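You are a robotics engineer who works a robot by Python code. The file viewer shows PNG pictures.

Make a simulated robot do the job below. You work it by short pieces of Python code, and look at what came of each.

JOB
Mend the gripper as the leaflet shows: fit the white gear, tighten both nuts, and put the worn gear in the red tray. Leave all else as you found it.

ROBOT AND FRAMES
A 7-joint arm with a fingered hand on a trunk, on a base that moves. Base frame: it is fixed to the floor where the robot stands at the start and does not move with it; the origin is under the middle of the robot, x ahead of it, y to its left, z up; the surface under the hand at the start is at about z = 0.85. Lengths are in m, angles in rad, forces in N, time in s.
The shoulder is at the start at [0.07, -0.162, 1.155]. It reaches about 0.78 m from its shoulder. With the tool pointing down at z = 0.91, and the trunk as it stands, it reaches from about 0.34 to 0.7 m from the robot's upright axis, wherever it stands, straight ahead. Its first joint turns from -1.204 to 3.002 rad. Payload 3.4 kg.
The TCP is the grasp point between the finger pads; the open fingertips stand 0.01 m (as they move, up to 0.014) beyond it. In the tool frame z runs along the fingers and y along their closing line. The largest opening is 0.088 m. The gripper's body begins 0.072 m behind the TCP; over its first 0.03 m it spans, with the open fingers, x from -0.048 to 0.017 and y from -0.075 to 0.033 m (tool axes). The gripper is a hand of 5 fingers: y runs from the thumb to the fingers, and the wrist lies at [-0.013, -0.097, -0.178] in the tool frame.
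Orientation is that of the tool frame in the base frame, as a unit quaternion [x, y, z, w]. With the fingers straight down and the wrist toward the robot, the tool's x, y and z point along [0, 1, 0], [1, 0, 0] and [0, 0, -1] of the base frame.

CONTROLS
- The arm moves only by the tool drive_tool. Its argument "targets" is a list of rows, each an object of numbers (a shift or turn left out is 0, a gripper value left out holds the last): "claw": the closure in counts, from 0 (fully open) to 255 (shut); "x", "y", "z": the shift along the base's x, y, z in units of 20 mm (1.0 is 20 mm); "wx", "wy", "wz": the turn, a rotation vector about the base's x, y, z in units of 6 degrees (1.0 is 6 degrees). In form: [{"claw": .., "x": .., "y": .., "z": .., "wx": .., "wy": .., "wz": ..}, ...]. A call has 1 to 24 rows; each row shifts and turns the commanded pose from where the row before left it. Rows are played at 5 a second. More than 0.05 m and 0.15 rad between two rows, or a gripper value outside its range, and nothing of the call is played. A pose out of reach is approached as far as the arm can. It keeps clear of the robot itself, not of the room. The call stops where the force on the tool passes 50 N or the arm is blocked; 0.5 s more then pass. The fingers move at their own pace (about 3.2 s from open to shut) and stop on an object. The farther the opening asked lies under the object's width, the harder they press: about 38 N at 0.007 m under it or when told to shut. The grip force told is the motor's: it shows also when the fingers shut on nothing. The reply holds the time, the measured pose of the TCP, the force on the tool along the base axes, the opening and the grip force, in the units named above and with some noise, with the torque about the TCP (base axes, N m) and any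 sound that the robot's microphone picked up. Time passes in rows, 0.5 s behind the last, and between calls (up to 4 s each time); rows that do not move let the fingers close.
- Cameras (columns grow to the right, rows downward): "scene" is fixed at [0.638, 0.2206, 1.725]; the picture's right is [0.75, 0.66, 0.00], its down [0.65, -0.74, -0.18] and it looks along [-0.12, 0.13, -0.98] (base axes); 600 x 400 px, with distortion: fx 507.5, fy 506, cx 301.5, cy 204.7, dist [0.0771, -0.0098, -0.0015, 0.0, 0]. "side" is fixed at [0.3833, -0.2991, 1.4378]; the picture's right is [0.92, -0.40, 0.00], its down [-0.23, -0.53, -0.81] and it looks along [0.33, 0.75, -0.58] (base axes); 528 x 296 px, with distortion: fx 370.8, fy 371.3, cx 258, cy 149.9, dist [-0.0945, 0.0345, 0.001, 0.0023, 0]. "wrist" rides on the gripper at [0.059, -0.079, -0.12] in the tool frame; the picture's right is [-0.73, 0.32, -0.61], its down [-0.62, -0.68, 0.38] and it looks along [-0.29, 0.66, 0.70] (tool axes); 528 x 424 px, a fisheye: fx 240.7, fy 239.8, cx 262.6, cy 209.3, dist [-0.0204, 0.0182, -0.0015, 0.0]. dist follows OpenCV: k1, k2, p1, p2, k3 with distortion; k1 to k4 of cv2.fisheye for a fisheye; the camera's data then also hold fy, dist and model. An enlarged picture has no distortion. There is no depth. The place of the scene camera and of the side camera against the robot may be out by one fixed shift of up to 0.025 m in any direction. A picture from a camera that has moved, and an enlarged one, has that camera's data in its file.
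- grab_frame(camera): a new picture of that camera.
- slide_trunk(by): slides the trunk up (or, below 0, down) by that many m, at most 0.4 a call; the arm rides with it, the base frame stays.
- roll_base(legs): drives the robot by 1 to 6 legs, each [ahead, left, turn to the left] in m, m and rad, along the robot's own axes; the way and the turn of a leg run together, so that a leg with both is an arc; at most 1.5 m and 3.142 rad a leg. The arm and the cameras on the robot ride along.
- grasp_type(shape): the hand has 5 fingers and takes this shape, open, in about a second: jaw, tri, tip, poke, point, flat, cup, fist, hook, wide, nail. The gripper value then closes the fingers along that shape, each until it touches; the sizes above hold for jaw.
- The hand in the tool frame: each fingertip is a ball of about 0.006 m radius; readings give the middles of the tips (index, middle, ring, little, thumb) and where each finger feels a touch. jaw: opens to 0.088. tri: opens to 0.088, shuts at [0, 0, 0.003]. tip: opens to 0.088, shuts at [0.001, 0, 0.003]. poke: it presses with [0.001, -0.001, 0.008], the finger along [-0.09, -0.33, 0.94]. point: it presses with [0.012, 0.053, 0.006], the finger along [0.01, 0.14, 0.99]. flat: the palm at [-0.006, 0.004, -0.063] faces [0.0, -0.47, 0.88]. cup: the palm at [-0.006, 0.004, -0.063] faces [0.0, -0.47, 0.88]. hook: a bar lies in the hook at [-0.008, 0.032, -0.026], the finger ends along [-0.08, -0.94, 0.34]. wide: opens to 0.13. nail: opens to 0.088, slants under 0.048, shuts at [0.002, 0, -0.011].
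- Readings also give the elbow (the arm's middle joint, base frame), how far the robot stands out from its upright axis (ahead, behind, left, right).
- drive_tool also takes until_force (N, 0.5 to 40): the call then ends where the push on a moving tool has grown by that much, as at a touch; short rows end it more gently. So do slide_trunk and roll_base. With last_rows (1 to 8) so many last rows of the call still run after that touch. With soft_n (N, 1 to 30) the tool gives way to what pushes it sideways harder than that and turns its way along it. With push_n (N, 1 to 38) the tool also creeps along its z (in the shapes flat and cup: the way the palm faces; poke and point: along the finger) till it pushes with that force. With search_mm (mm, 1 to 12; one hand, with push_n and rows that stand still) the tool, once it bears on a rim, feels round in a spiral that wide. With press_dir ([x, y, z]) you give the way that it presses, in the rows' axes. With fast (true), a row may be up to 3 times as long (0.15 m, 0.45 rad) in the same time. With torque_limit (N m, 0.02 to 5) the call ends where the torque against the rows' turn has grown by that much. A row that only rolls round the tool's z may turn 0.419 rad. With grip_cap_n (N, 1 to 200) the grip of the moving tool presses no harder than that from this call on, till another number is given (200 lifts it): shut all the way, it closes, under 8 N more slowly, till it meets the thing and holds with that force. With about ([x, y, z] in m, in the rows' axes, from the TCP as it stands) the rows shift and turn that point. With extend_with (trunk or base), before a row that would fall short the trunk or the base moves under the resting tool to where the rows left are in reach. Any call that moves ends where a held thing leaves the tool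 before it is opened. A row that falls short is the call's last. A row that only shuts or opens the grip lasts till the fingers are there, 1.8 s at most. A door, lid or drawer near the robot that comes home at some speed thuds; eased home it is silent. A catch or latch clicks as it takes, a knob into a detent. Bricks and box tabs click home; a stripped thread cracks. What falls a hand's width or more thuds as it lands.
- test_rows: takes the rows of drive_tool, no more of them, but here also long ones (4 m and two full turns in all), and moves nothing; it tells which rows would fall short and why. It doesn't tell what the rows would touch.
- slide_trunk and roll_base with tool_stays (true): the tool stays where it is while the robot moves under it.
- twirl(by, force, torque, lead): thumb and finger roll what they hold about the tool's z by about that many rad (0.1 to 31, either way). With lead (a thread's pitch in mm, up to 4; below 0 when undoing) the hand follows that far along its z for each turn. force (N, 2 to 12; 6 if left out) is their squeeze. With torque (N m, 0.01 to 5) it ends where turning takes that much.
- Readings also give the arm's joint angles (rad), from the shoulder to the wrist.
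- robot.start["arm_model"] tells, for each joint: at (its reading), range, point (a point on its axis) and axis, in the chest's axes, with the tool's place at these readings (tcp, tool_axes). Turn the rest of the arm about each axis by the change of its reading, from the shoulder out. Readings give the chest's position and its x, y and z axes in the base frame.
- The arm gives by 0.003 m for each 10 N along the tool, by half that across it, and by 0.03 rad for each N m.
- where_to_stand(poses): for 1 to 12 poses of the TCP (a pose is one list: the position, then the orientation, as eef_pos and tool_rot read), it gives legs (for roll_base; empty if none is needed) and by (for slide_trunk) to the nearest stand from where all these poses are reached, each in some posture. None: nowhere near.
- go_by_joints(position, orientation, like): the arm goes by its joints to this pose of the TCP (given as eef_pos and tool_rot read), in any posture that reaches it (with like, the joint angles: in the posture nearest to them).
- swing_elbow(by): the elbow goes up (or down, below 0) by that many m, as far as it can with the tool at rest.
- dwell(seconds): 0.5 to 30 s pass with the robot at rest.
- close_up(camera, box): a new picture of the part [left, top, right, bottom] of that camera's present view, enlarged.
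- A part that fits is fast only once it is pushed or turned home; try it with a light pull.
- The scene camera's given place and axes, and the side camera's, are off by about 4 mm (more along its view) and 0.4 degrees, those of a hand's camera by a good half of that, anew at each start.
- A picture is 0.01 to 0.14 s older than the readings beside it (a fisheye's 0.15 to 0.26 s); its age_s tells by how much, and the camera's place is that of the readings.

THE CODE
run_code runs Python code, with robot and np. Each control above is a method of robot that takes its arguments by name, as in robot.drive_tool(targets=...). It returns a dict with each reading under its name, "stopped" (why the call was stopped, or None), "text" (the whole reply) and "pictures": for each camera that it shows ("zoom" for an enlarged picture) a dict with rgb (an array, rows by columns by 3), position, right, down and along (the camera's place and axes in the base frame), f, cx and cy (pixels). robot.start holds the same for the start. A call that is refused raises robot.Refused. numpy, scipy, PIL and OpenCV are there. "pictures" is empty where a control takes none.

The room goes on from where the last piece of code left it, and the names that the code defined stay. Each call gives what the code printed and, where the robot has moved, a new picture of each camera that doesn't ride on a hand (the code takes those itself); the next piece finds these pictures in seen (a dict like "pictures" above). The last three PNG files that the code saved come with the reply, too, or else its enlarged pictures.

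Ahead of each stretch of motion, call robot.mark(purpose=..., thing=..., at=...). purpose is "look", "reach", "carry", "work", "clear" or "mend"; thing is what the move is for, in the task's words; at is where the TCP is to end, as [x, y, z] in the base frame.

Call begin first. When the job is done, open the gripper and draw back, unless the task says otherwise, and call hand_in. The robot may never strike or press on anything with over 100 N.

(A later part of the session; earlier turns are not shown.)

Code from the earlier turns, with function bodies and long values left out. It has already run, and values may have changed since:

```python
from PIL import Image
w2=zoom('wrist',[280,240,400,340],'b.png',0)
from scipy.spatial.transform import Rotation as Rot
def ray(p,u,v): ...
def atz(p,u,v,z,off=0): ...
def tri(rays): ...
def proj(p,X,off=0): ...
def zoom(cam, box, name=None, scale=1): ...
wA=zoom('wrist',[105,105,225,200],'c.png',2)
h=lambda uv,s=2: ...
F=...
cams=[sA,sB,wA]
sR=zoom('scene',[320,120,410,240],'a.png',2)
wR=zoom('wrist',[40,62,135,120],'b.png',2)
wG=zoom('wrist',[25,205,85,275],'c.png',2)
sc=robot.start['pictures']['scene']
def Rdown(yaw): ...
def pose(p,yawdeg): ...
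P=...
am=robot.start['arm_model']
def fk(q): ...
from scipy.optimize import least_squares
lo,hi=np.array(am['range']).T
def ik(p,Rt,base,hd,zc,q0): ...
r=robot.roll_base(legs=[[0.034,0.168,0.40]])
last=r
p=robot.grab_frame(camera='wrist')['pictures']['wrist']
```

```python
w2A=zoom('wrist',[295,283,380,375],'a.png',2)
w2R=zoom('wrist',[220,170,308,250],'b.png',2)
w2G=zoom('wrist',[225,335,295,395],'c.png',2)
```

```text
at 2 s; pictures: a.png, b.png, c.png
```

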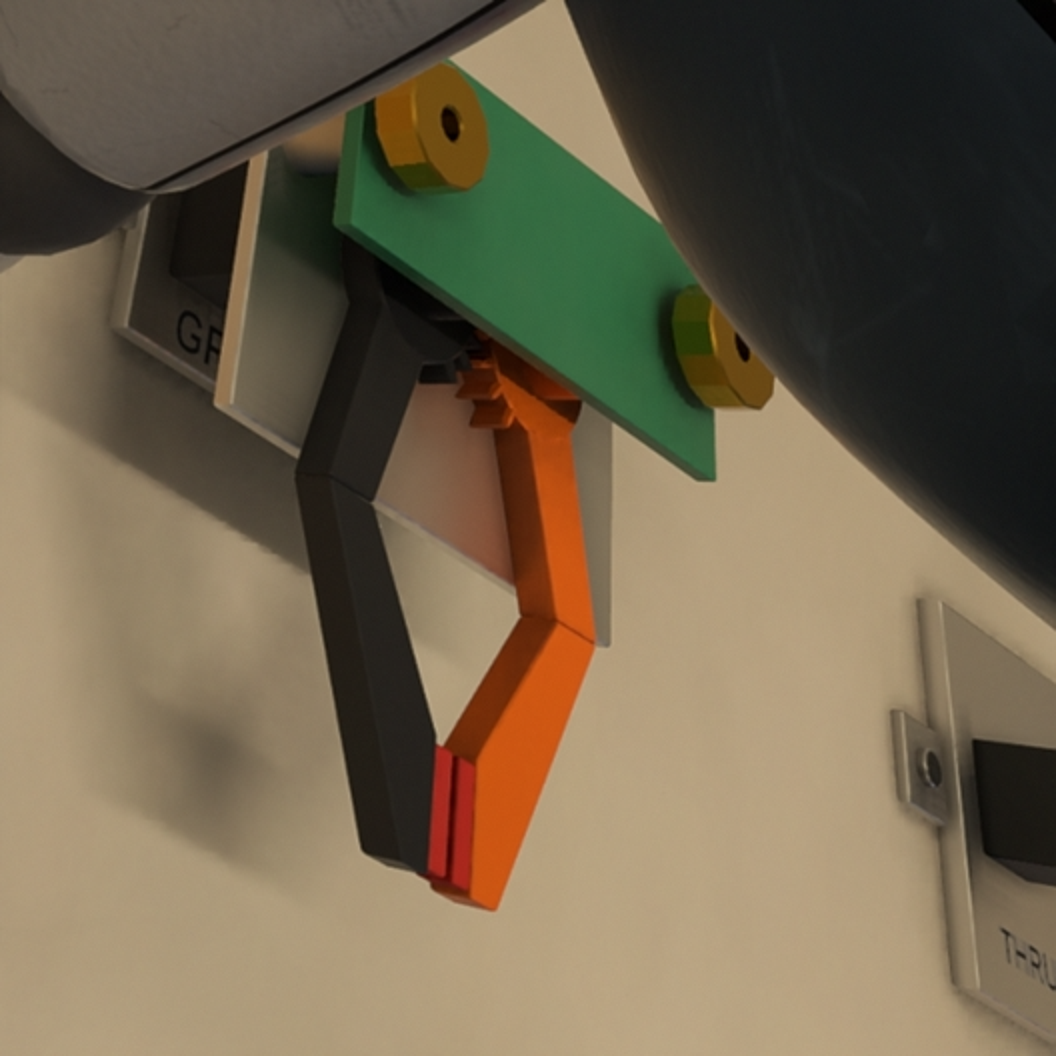

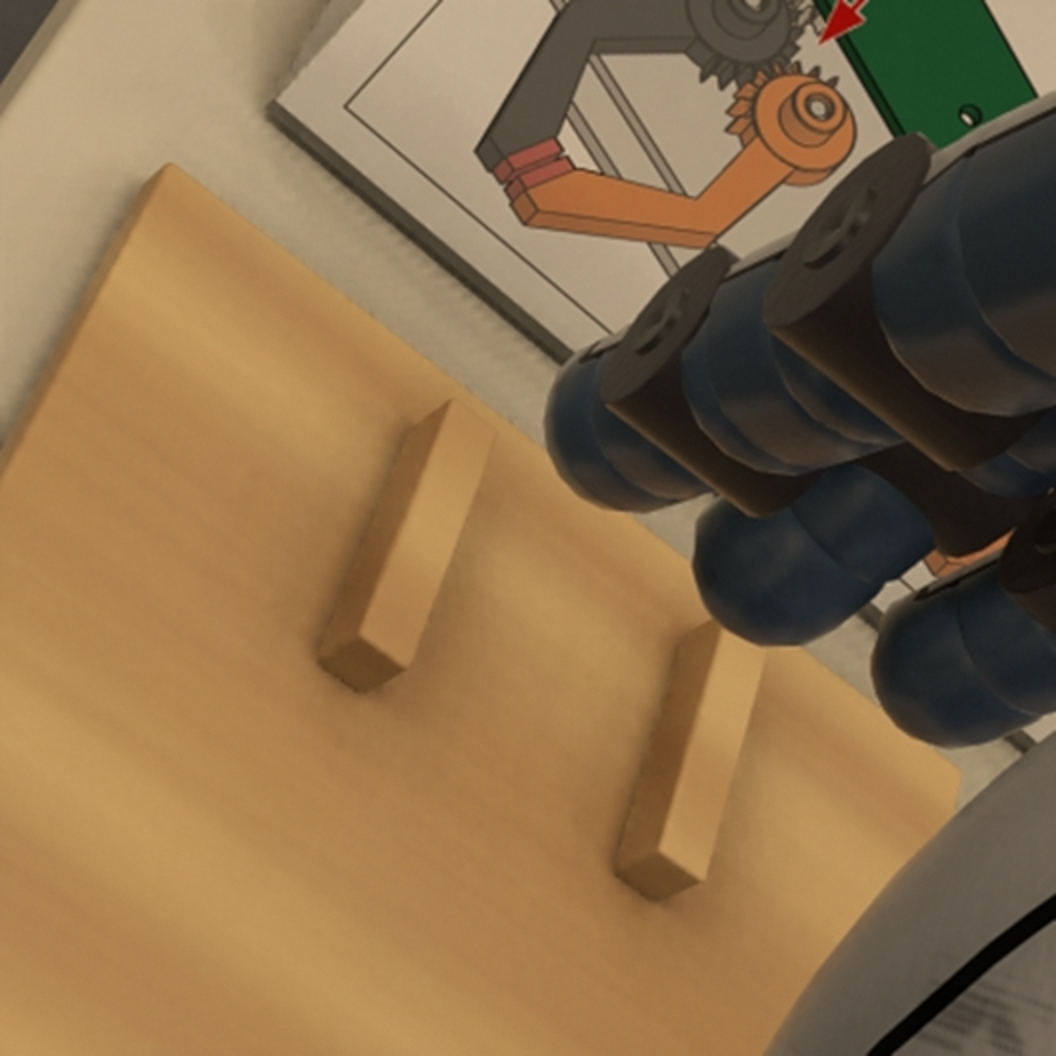

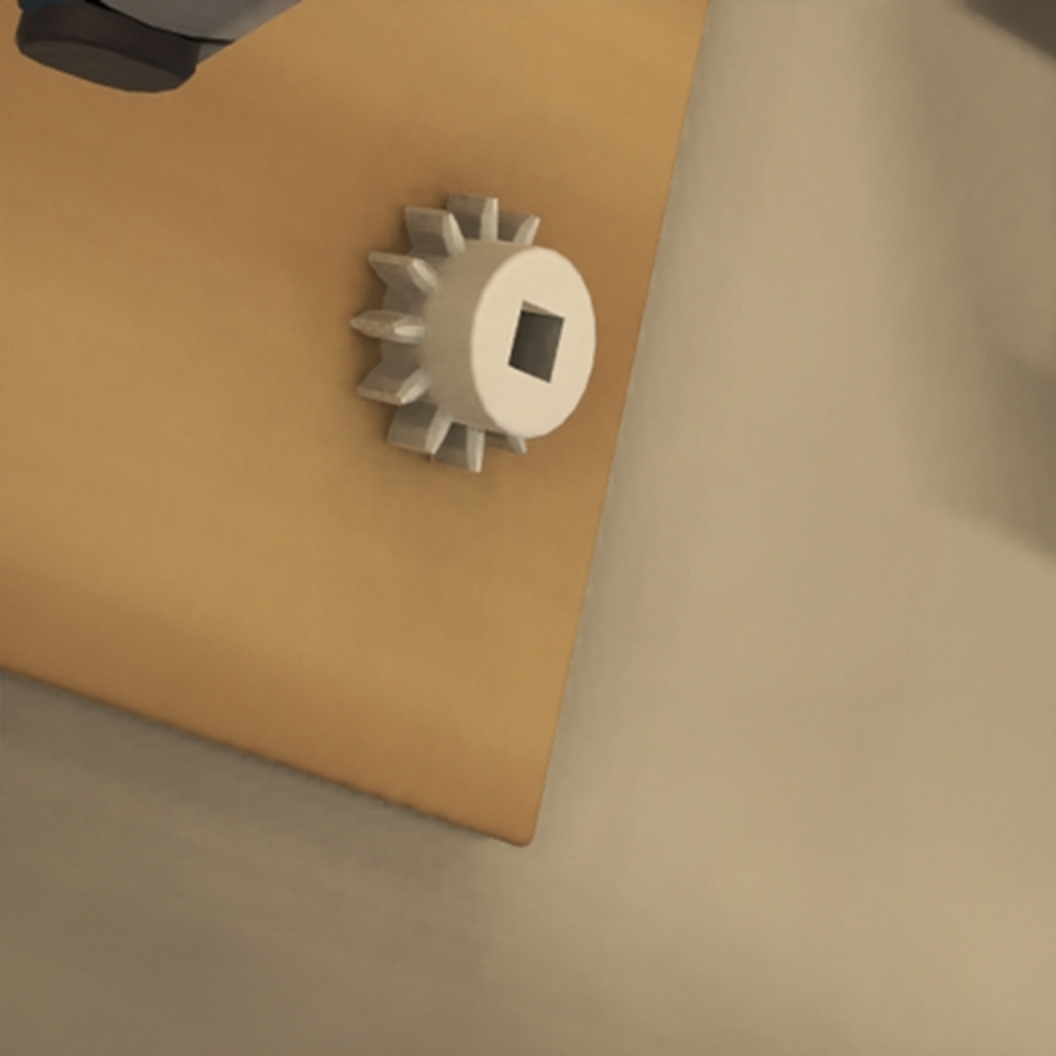

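```python
s2A=zoom('side',[195,172,283,225],'a.png',2)
s2R=zoom('side',[180,135,268,184],'b.png',2)
s2G=zoom('side',[100,200,188,250],'c.png',2)
```

```text
at 2 s; pictures: a.png, b.png, c.png
```

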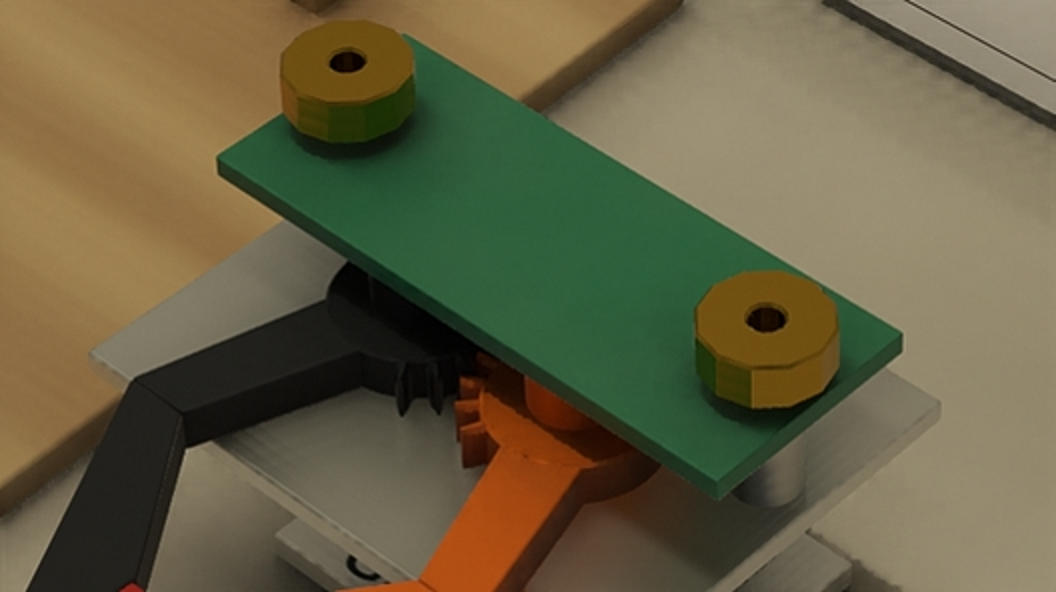

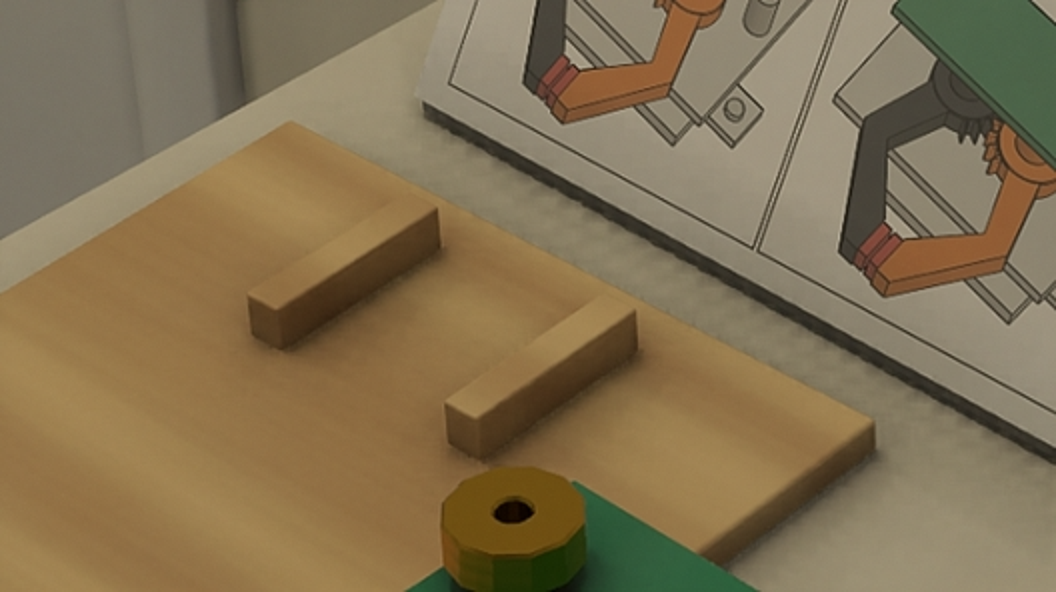

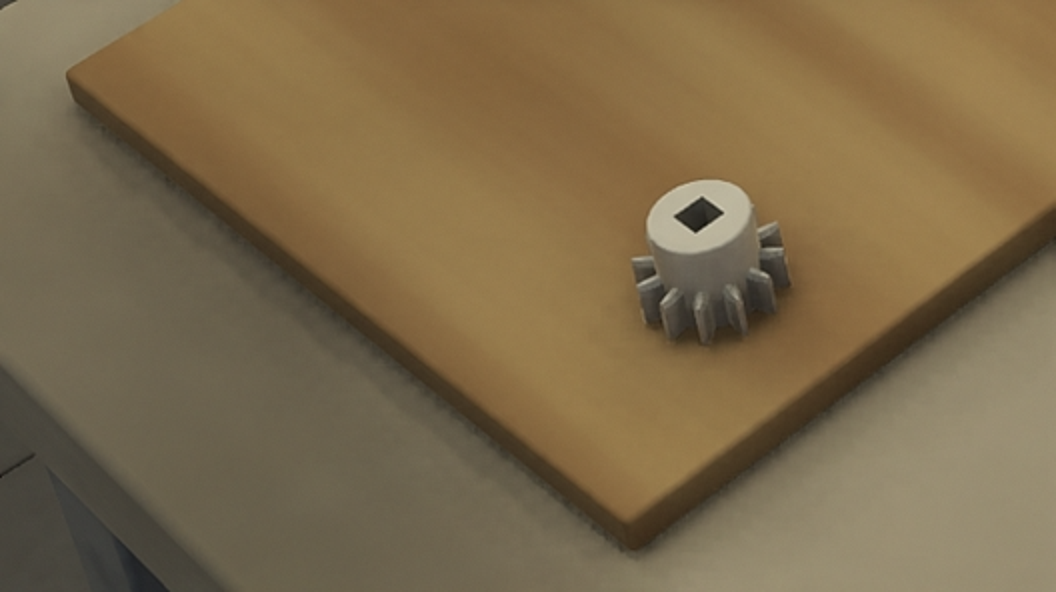

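```python
sG=zoom('scene',[180,150,260,203],'a.png',2)
w2T=zoom('wrist',[370,375,420,424],'b.png',2)
s2N=zoom('side',[245,192,281,214],'c.png',2)
```

```text
at 2 s; pictures: a.png, b.png, c.png
```

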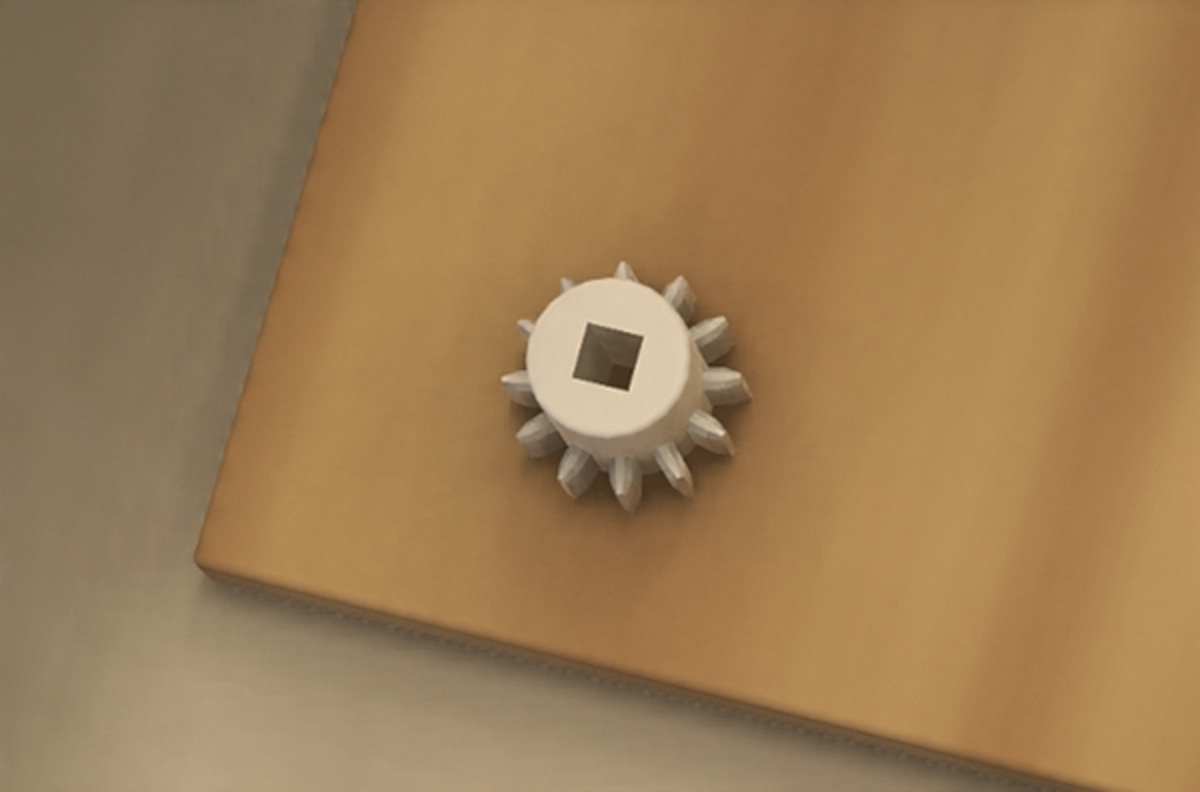

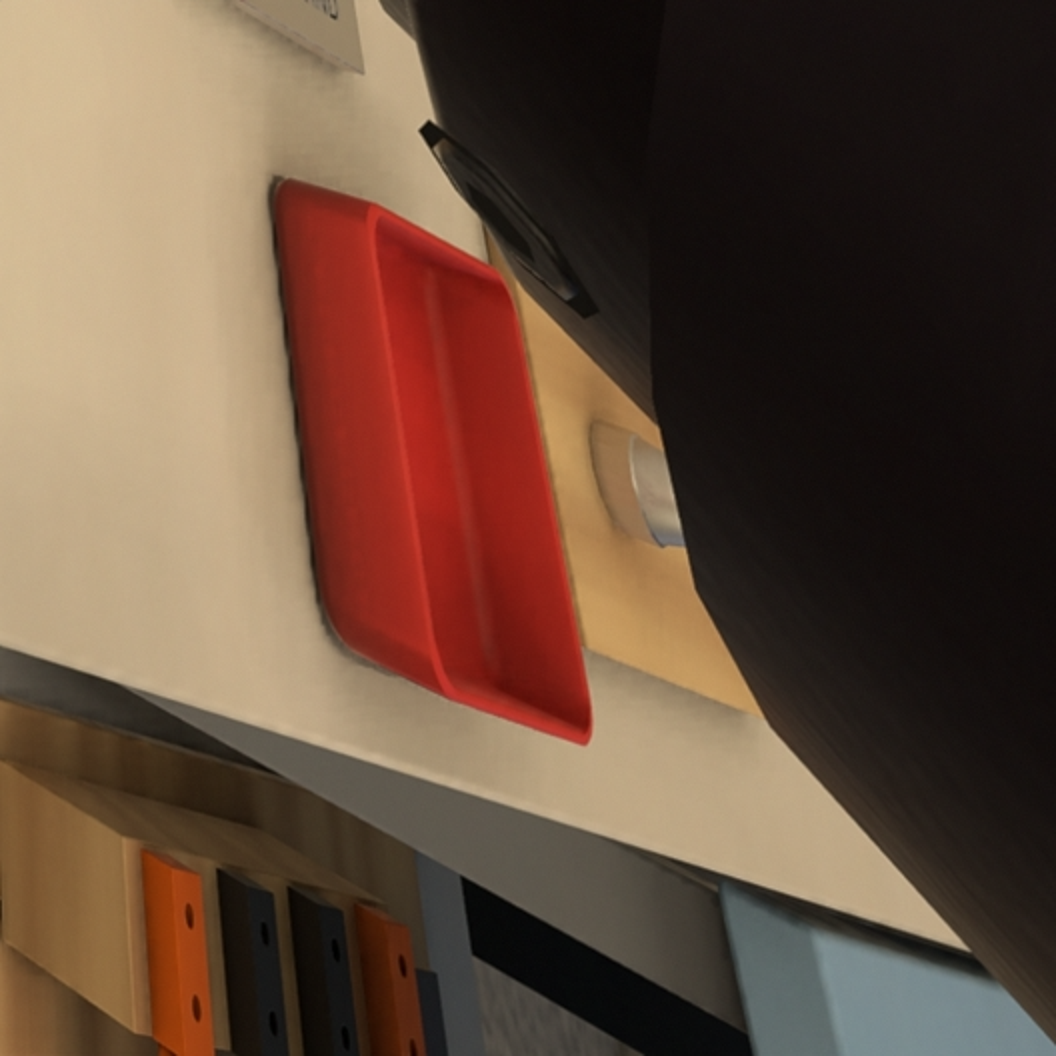

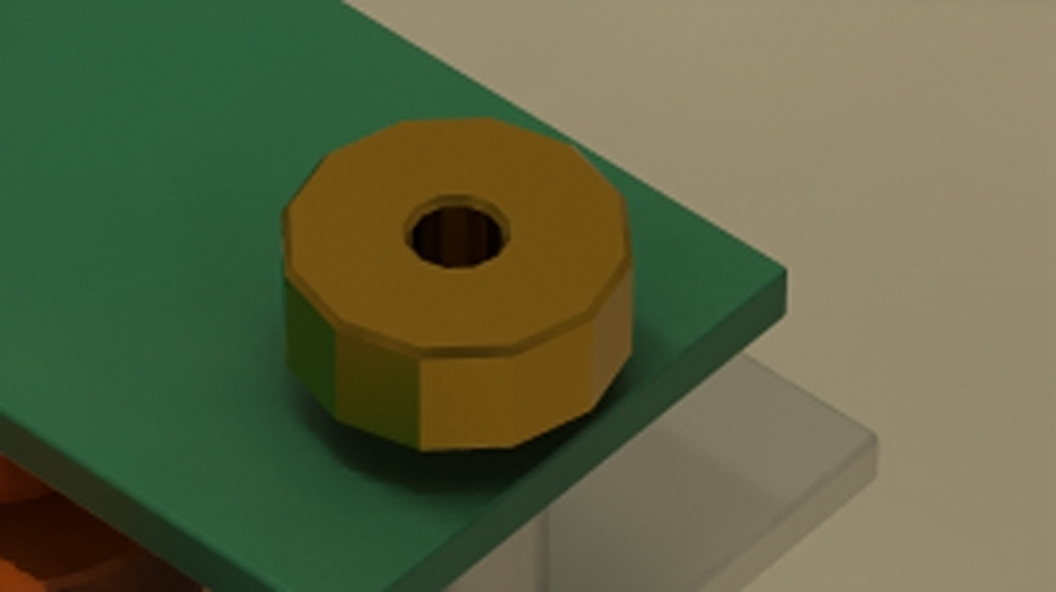

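```python
OBS=[]
def add(cam,p,d,s=2,view=None):
    for k,uv in d.items(): OBS.append((cam,view,p,k,h(uv,s)))
for k,v in F.items():
    for cam,p,uv,vw in zip(['scene','side','wrist'],cams,v,[None,None,0]):
        if uv: add(cam,p,{k:uv},view=vw)
add('wrist',w2A,dict(nutL=(451,123),nutR=(743,347),cFL=(351,224),cFR=(716,480),bFL=(232,404),bFR=(610,645),oE=(595,643),kE=(329,476)),view=1)
add('wrist',w2R,dict(r1FL=(361,636),r1FR=(407,669),r1BL=(453,399),r1BR=(495,433),r2FL=(658,849),r2FR=(703,880),dBL=(170,162),lf=(346,106)),view=1)
add('wrist',w2G,dict(gBL=(523,300),gBR=(564,318),gFR=(551,382),gFL=(508,365),dFR=(531,846)),view=1)
add('wrist',wG,dict(gBL=(532,320),gBR=(607,329),gFR=(582,377),gFL=(503,367),dFR=(775,745)),view=0)
add('scene',sG,dict(gFL=(587,322),gBL=(644,335),gBR=(629,391),gFR=(572,377),dFR=(194,560)))
add('side',s2G,dict(gBL=(702,196),gBR=(725,213),gFR=(697,233),gFL=(674,216),dFR=(630,522)))
add('side',s2A,dict(nutL=(347,60),nutR=(767,317),cFL=(217,157),cFR=(718,483),cBR=(903,334),cBL=(405,33),bFL=(89,353),bBR=(941,403),kE=(135,379)))
add('side',s2R,dict(r1FL=(248,294),r1FR=(277,309),r1BR=(438,207),r2FL=(444,402),r2FR=(476,418),r2BR=(636,310),r2BL=(605,294),dBL=(290,121),dBR=(875,420),lf=(449,83)))
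add('scene',sR,dict(r1FL=(517,222),r1FR=(506,259),r1BL=(697,266),r1BR=(689,301),r2FL=(465,437),r2FR=(456,471),r2BL=(648,481),r2BR=(641,516),dBL=(788,100),dBR=(643,738),lf=(889,198)))
add('wrist',wR,dict(r1FL=(335,556),r1FR=(390,584),r1BL=(437,463),r1BR=(487,484),r2FL=(660,697),r2FR=(700,712),r2BL=(727,597),r2BR=(766,618),dBL=(163,325),dBR=(980,718),lf=(352,323)),view=0)
CAL={'scene':np.zeros(6),'side':np.zeros(6),'wrist':np.zeros(6)}
def fix(p,cam,c=None,extra=None):
    c=CAL[cam] if c is None else c
    M=np.column_stack([p['right'],p['down'],p['along']])
    q=dict(p)
    q['position']=np.array(p['position'])+(M@c[:3] if cam=='wrist' else c[:3])
    M2=M@Rot.from_rotvec(c[3:]).as_matrix()
    if extra is not None:
        q['position']=q['position']+extra[:3]; M2=Rot.from_rotvec(extra[3:]).as_matrix()@M2
    q['right'],q['down'],q['along']=M2.T
    return q
LEVEL=[['cFL','cFR','cBL','cBR'],['bFL','bFR','bBR'],['oE','kE'],['nutL','nutR'],['dBL','dBR','dFR'],['gBL','gBR','gFL','gFR'],['r1FL','r1FR','r1BL','r1BR','r2FL','r2FR','r2BL','r2BR']]
KNOWN=[]  # (cam,p,X,uv,sigma_m)
PRIOR=[]  # (name,axis,value,sigma)
def bundle():
    names=sorted({o[3] for o in OBS}); views=sorted({o[1] for o in OBS if o[1] is not None})
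    X0=np.array([tri([ray(o[2],*o[4]) for o in OBS if o[3]==n])[0] for n in names])
    nv=len(views)
    def res(x):
        C=dict(zip(['scene','side','wrist'],x[:18].reshape(3,6))); V=dict(zip(views,x[18:18+6*nv].reshape(-1,6))); X=dict(zip(names,x[18+6*nv:].reshape(-1,3)))
        out=[];cache={}
        for cam,vw,p,k,uv in OBS:
            if id(p) not in cache: cache[id(p)]=fix(p,cam,C[cam],V.get(vw))
            out+=list((proj(cache[id(p)],X[k])-uv)/0.7)
        for cam,p,Xk,uv,sg in KNOWN:
            q=fix(p,cam,C[cam]); out+=list((proj(q,Xk)-uv)/p['f']*((Xk-q['position'])@q['along'])/sg)
        for n,a,v,sg in PRIOR: out.append((X[n][a]-v)/sg)
        for g in LEVEL:
            z=np.array([X[k][2] for k in g]); out+=list((z-z.mean())/0.0002)
        out+=list(C['scene'][:3]/.012)+list(C['side'][:3]/.012)+list(C['scene'][3:]/.006)+list(C['side'][3:]/.006)+list(C['wrist'][:3]/.002)+list(C['wrist'][3:]/.0035)
        for v in V.values(): out+=list(v[:3]/.0003)+list(v[3:]/.0007)
        return np.array(out)
    s=least_squares(res,np.r_[np.zeros(18+6*nv),X0.ravel()],x_scale=1e-3,loss='soft_l1')
    for i,c in enumerate(['scene','side','wrist']): CAL[c]=s.x[6*i:6*i+6]
    cov=np.linalg.inv(s.jac.T@s.jac); sd=np.sqrt(np.diag(cov))
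    print('rms',np.sqrt(np.mean(s.fun**2)),CAL, sd[12:18]); print(s.x[18:18+6*nv].reshape(-1,6))
    for i,o in enumerate(OBS):
        e=np.linalg.norm(s.fun[2*i:2*i+2])
        if e>3: print('  big',o[0],o[1],o[3],round(e,1))
    return dict(zip(names,s.x[18+6*nv:].reshape(-1,3))),dict(zip(names,sd[18+6*nv:].reshape(-1,3)))
PT,SD=bundle()
for k in PT: print(k,PT[k],SD[k])
def toolR(r): return Rot.from_quat(r['tool_rot']).as_matrix()
for r_,p in ((robot.start,wA),(last,w2R)):
    Rm=toolR(r_); print(Rm.T@(p['position']-np.array(r_['eef_pos'])), Rm.T@p['along'], Rm.T@p['right'],r_['eef_pos'],r_['tool_rot'])
T=np.array(last['eef_pos'])+np.array(last['fingertips'])@toolR(last).T
for t in T: print(proj(w2R,t)*2+.5,proj(fix(w2R,'wrist'),t)*2+.5)
```

```text
rms 0.6732281404622813 {'scene': array([-0.0012, -0.0057,  0.0067, -0.0056,  0.0084, -0.001 ]), 'side': array([-0.0038, -0.0123,  0.0103,  0.0033,  0.0005, -0.0021]), 'wrist': array([-0.0014, -0.0004, -0.0002, -0.0009,  0.0015,  0.0012])} [0.0021 0.0019 0.0019 0.0018 0.0018 0.0018]
[[ 0.      0.     -0.0004 -0.0001  0.0004  0.0001]
 [-0.     -0.      0.0004  0.0002 -0.0004 -0.0001]]
  big scene None r1FR 3.1
bBR [0.6347 0.1802 0.9114] [0.0028 0.0023 0.0024]
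bFL [0.4938 0.2559 0.9114] [0.0025 0.002  0.0024]
bFR [0.5472 0.1401 0.9115] [0.0026 0.0021 0.0024]
cBL [0.5706 0.2915 0.9368] [0.0027 0.0022 0.0024]
cBR [0.6241 0.1754 0.9368] [0.0028 0.0022 0.0024]
cFL [0.5254 0.2707 0.9368] [0.0025 0.0021 0.0024]
cFR [0.5788 0.1545 0.937 ] [0.0027 0.0022 0.0024]
dBL [0.5834 0.536  0.8593] [0.0029 0.0024 0.0024]
dBR [0.6655 0.3766 0.8594] [0.003  0.0024 0.0024]
dFR [0.3807 0.2302 0.8594] [0.0022 0.0018 0.0024]
gBL [0.4074 0.2836 0.8802] [0.0022 0.0019 0.0024]
gBR [0.4105 0.2777 0.8802] [0.0023 0.0019 0.0024]
gFL [0.4014 0.2806 0.8803] [0.0022 0.0019 0.0024]
gFR [0.4045 0.2746 0.8803] [0.0022 0.0019 0.0024]
kE [0.4973 0.2354 0.9207] [0.0025 0.002  0.0024]
lf [0.6215 0.5317 0.8623] [0.003  0.0025 0.0025]
nutL [0.5525 0.2715 0.951 ] [0.0026 0.0021 0.0023]
nutR [0.5968 0.1747 0.9511] [0.0027 0.0022 0.0024]
oE [0.5342 0.1557 0.9208] [0.0025 0.0021 0.0024]
r1BL [0.5952 0.4802 0.8713] [0.0029 0.0024 0.0024]
r1BR [0.5996 0.472  0.8714] [0.0029 0.0024 0.0024]
r1FL [0.5514 0.4577 0.8715] [0.0027 0.0023 0.0024]
r1FR [0.5555 0.4495 0.8714] [0.0028 0.0023 0.0024]
r2BL [0.6229 0.427  0.8715] [0.0029 0.0024 0.0024]
r2BR [0.6272 0.4187 0.8714] [0.0029 0.0024 0.0024]
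r2FL [0.5788 0.4045 0.8714] [0.0028 0.0023 0.0024]
r2FR [0.583  0.3963 0.8715] [0.0028 0.0023 0.0024]
[ 0.0604 -0.0785 -0.1218] [-0.2894  0.6587  0.6946] [-0.7264  0.3215 -0.6074] [0.4448, 0.1053, 1.0605] [0.707, 0.707, -0.001, -0.001]
[ 0.06   -0.0774 -0.1202] [-0.2892  0.6569  0.6963] [-0.7266  0.3229 -0.6064] [0.3688, 0.4393, 1.0602] [0.554, 0.833, -0.001, -0.001]
[617.2144 445.4598] [633.6735 448.6042]
[747.2335 573.0281] [763.1633 575.7047]
[937.4843 682.742 ] [952.9972 684.9455]
[1232.9393  752.4818] [1248.8824  754.4164]
[  33.1696 2049.3058] [  63.9846 2052.7813]
at 2 s; pictures: none, as the robot has not moved
```

```python
for i in range(4):
    r=robot.grab_frame(camera='wrist'); p=r['pictures']['wrist']; print(r.keys(), repr(p['position'].tolist()), p['along'].tolist())
print(w2R['position'].tolist(), w2A['position'].tolist())
q=fix(s2N,'side')
zt=PT['nutR'][2]
for uv in [(282,213),(286,276),(335,329),(420,360),(518,357),(595,323),(634,263),(627,201),(458,232)]:
    X=atz(q,*h(uv),zt-0.0006); print(X,np.linalg.norm(X[:2]-PT['nutR'][:2]))
X=atz(q,*h((420,360)),zt-0.0006)
for dz in (0.009,0.01,0.011): print(dz,proj(q,X-[0,0,dz])*2+.5)
X=atz(q,*h((787,268)),PT['cBR'][2])
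for dz in (0.004,0.005): print(dz,proj(q,X-[0,0,dz])*2+.5)
nL=zoom('scene',[262,216,300,240],'a.png',2); nR=zoom('scene',[241,283,279,307],'b.png',2)
print(nL['f'])
for a,b in [((213,343),(445,695)),((301,341),(590,742))]:
    print(tri([ray(fix(w2,'wrist'),*a),ray(fix(w2T,'wrist'),*h(b))]))
```

```text
dict_keys(['stopped', 'text', 'taken', 'pictures']) [0.2745, 0.4648, 1.1806] [0.7157, -0.0131, -0.6983]
dict_keys(['stopped', 'text', 'taken', 'pictures']) [0.2745, 0.4648, 1.1806] [0.7157, -0.0131, -0.6983]
dict_keys(['stopped', 'text', 'taken', 'pictures']) [0.2745, 0.4648, 1.1806] [0.7157, -0.0131, -0.6983]
dict_keys(['stopped', 'text', 'taken', 'pictures']) [0.2745, 0.4648, 1.1806] [0.7157, -0.0131, -0.6983]
[0.2745, 0.4648, 1.1806] [0.2745, 0.4648, 1.1806]
[0.5863 0.1824 0.9505] 0.012997604178203379
[0.584  0.1761 0.9505] 0.012924033932218732
[0.5851 0.1697 0.9505] 0.01280297901766187
[0.5894 0.1644 0.9505] 0.012778154702866595
[0.596  0.1618 0.9505] 0.012922281202523889
[0.6025 0.1628 0.9505] 0.013161124446928687
[0.6076 0.1674 0.9505] 0.013058447135836008
[0.6099 0.1736 0.9505] 0.01311550266016308
[0.5973 0.1754 0.9505] 0.000820805915478984
0.009 [419.5998 450.7572]
0.01 [419.5526 460.8104]
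0.011 [419.5055 470.8475]
0.004 [785.6461 307.0054]
0.005 [785.316  316.8344]
7948.4
(array([ 0.549 , -0.2122,  0.8789]), [0.00014892910439075302, 0.0001489291043907917])
(array([ 0.5854, -0.2888,  0.8813]), [0.00028416371599805976, 0.00028416371599793443])
at 2 s; pictures: a.png, b.png
```

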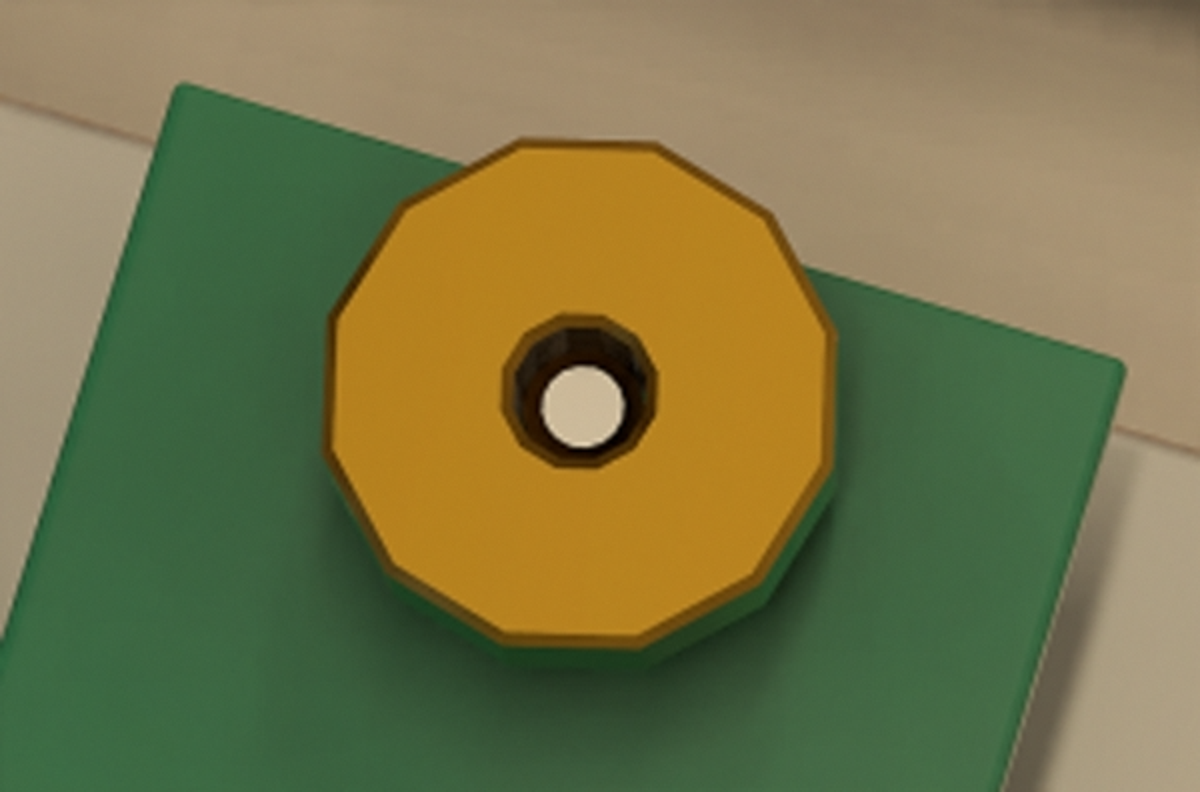

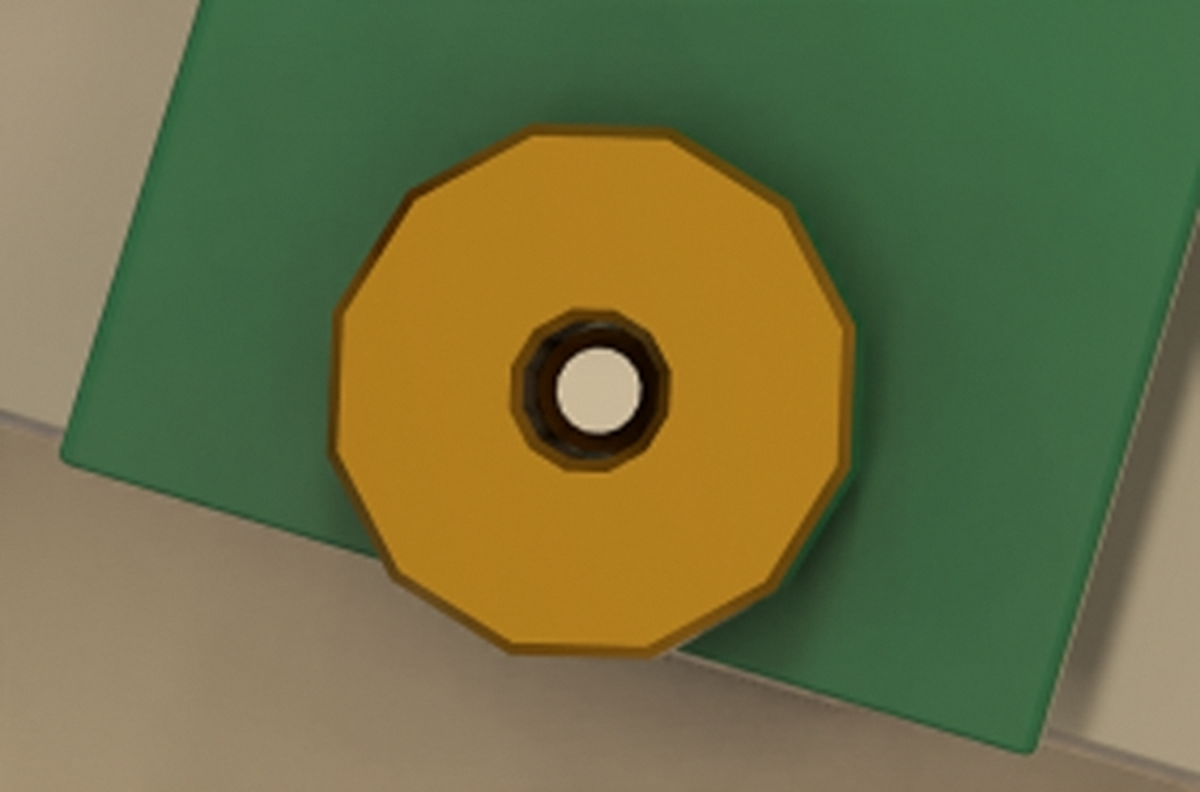

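```python
CAMT=np.array([0.0595,-0.0787,-0.1204])
LOG=[]
def upd(r,show=True):
    global last
    last=r
    p=robot.grab_frame(camera='wrist')['pictures']['wrist']
    LOG.append((r,{k:v for k,v in p.items() if k!='rgb'}))
    if show:
        skip=('elbow','trunk travel','robot x','stands out','chest')
        print('\n'.join(l for l in r['text'].split('\n') if not l.startswith(skip))); print('stopped:',r['stopped'])
        print('camT',toolR(r).T@(p['position']-np.array(r['eef_pos'])))
    return r
def mkrows(p0,R0,pts,R1=None,n=None,claw=None,claw0=None,v=0.18,rad=0.03,cspan=(0,1)):
    # smooth path through corner points with rounded corners and eased speed
    W=[np.array(p0,float)]+[np.array(p,float) for p in pts]
    path=[W[0]]
    for i in range(1,len(W)-1):
        a,b,c=W[i-1],W[i],W[i+1]
        la,lc=np.linalg.norm(a-b),np.linalg.norm(c-b)
        s=b+(a-b)/la*min(rad,la*.5); e=b+(c-b)/lc*min(rad,lc*.5)
        for t in np.linspace(0,1,12): path.append((1-t)**2*s+2*t*(1-t)*b+t*t*e)
    path.append(W[-1]); path=np.array(path)
    L=np.r_[0,np.cumsum(np.linalg.norm(np.diff(path,axis=0),axis=1))]
    rv=np.zeros(3) if R1 is None else Rot.from_matrix(R1@R0.T).as_rotvec()
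    if n is None: n=int(min(24,max(3,np.ceil(L[-1]*1.5/(v*.2)),np.ceil(np.linalg.norm(rv)*1.5/.12))))
    t=np.linspace(0,1,n+1); s=3*t**2-2*t**3
    Q=np.column_stack([np.interp(s*L[-1],L,path[:,k]) for k in range(3)])
    rows=[]
    for i in range(n):
        d=(Q[i+1]-Q[i])/.02; w=np.degrees(rv*(s[i+1]-s[i]))/6
        row=dict(zip(['x','y','z','wx','wy','wz'],map(float,np.r_[d,w])))
        if claw is not None:
            f=float(np.clip((t[i+1]-cspan[0])/(cspan[1]-cspan[0]),0,1))
            if claw0 is None: row['claw']=float(claw)
            elif f>0: row['claw']=float(claw0+(claw-claw0)*f)
        rows.append(row)
    return rows
def cur(): return np.array(last['eef_pos']),toolR(last)
def go(pts,yaw=None,n=None,claw=None,claw0=None,v=0.18,rad=0.03,cspan=(0,1),show=True,test=False,**kw):
    p0,R0=cur()
    R1=None if yaw is None else (Rdown(np.radians(yaw)) if np.isscalar(yaw) else yaw)
    rows=mkrows(p0,R0,pts,R1,n,claw,claw0,v,rad,cspan)
    if test: print(robot.test_rows(targets=rows)['text']); return
    return upd(robot.drive_tool(targets=rows,**kw),show)
def wpic(name='c.png',s=2):
    p=robot.grab_frame(camera='wrist')['pictures']['wrist']
    Image.fromarray(p['rgb']).resize((528*s,424*s),Image.BICUBIC).save(name); return p
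cl=lambda w: 255*(1-w/0.088)
tgt=PT['nutL']+[0,0,0.027]
go([[0.53,0.29,1.03],tgt],24.6,test=True)
robot.mark(purpose='reach',thing='left nut',at=list(map(float,PT['nutL']+[0,0,-0.002])))
upd(robot.grasp_type(shape='tip'))
go([[0.545,0.278,1.03],tgt],24.6,claw=cl(0.046),claw0=0,cspan=(0,.8),rad=.05)
wpic()
```

```text
every row is in reach
fingertips at the last pose, as now bent (base frame): [[0.595, 0.297, 0.976], [0.601, 0.285, 0.975], [0.607, 0.272, 0.978], [0.611, 0.26, 0.994], [0.507, 0.251, 0.977]]
t: 2.9
eef_pos: [0.3689, 0.4388, 1.0603]
tool_rot: [0.554, 0.833, 0.0, -0.001]
wrist_force: [-0.3, -0.4, 0.1]
torque: [-0.01, 0.03, 0.03]
opening: 0.0881
grasp_force: 0.0
shape: tip
fingertips: [[0.0, 0.0488, 0.0018], [-0.0072, -0.0025, -0.0387], [-0.0217, -0.0058, -0.0431], [-0.0309, -0.0087, -0.0464], [-0.0004, -0.0495, 0.0006]]
joint angles: [2.086, 0.086, -1.798, 1.873, -1.768, 1.384, -1.321]
stopped: None
camT [ 0.0592 -0.0768 -0.1213]
t: 6.3
eef_pos: [0.5521, 0.2714, 0.9769]
tool_rot: [0.54, 0.842, -0.001, -0.001]
wrist_force: [1.2, -0.4, -0.2]
torque: [0.02, 0.05, -0.02]
opening: 0.0458
grasp_force: 0.1
shape: tip
fingertips: [[0.0002, 0.028, 0.0023], [-0.0067, -0.0029, -0.0402], [-0.0207, -0.0065, -0.0457], [-0.031, -0.007, -0.0524], [-0.0002, -0.0301, 0.0018]]
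joint angles: [1.997, 0.674, -2.149, 1.89, -2.021, 0.96, -1.758]
joints allow a turn about the tool's z of: [1.571, -0.698]
stopped: None
camT [ 0.0602 -0.0777 -0.1229]
at 6 s; pictures: scene, side, c.png
```

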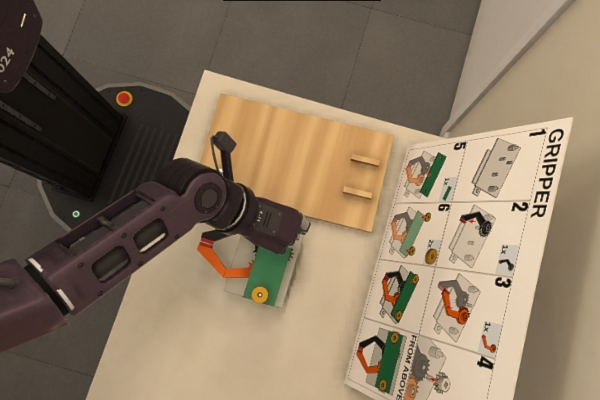

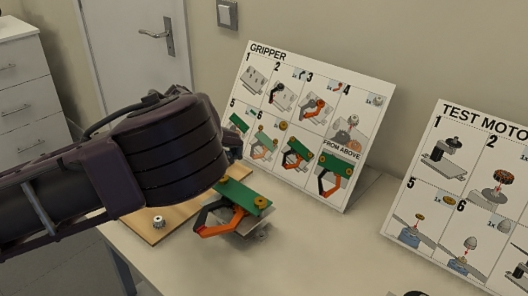

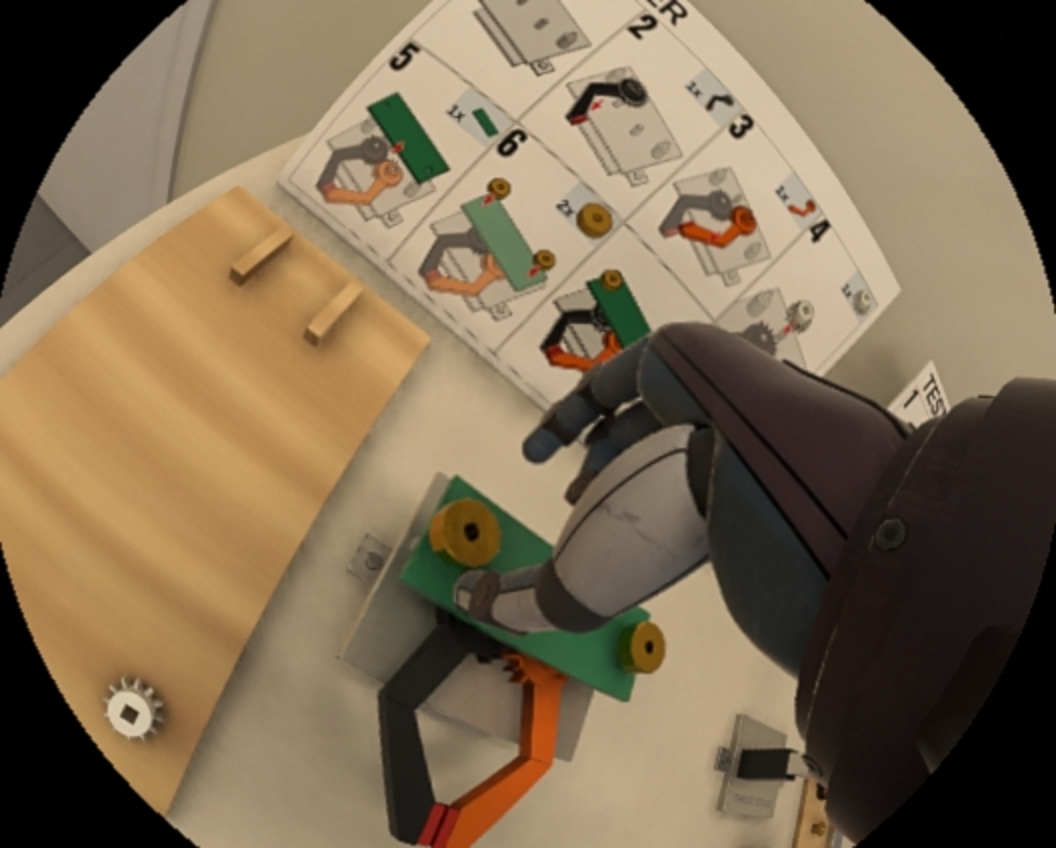

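```python
for r_,p in LOG: print(r_['eef_pos'],p['position'],p['along'])
w3A=zoom('wrist',[190,205,300,320],'a.png',2)
w3B=zoom('wrist',[240,295,345,400],'b.png',2)
w3R=zoom('wrist',[108,85,220,190],'c.png',2)
r3=last
```

```text
[0.3689, 0.4388, 1.0603] [0.2754 0.4636 1.1818] [ 0.7164 -0.0139 -0.6975]
[0.5521, 0.2714, 0.9769] [0.4567 0.2938 1.1001] [ 0.7147  0.007  -0.6994]
at 6 s; pictures: a.png, b.png, c.png
```

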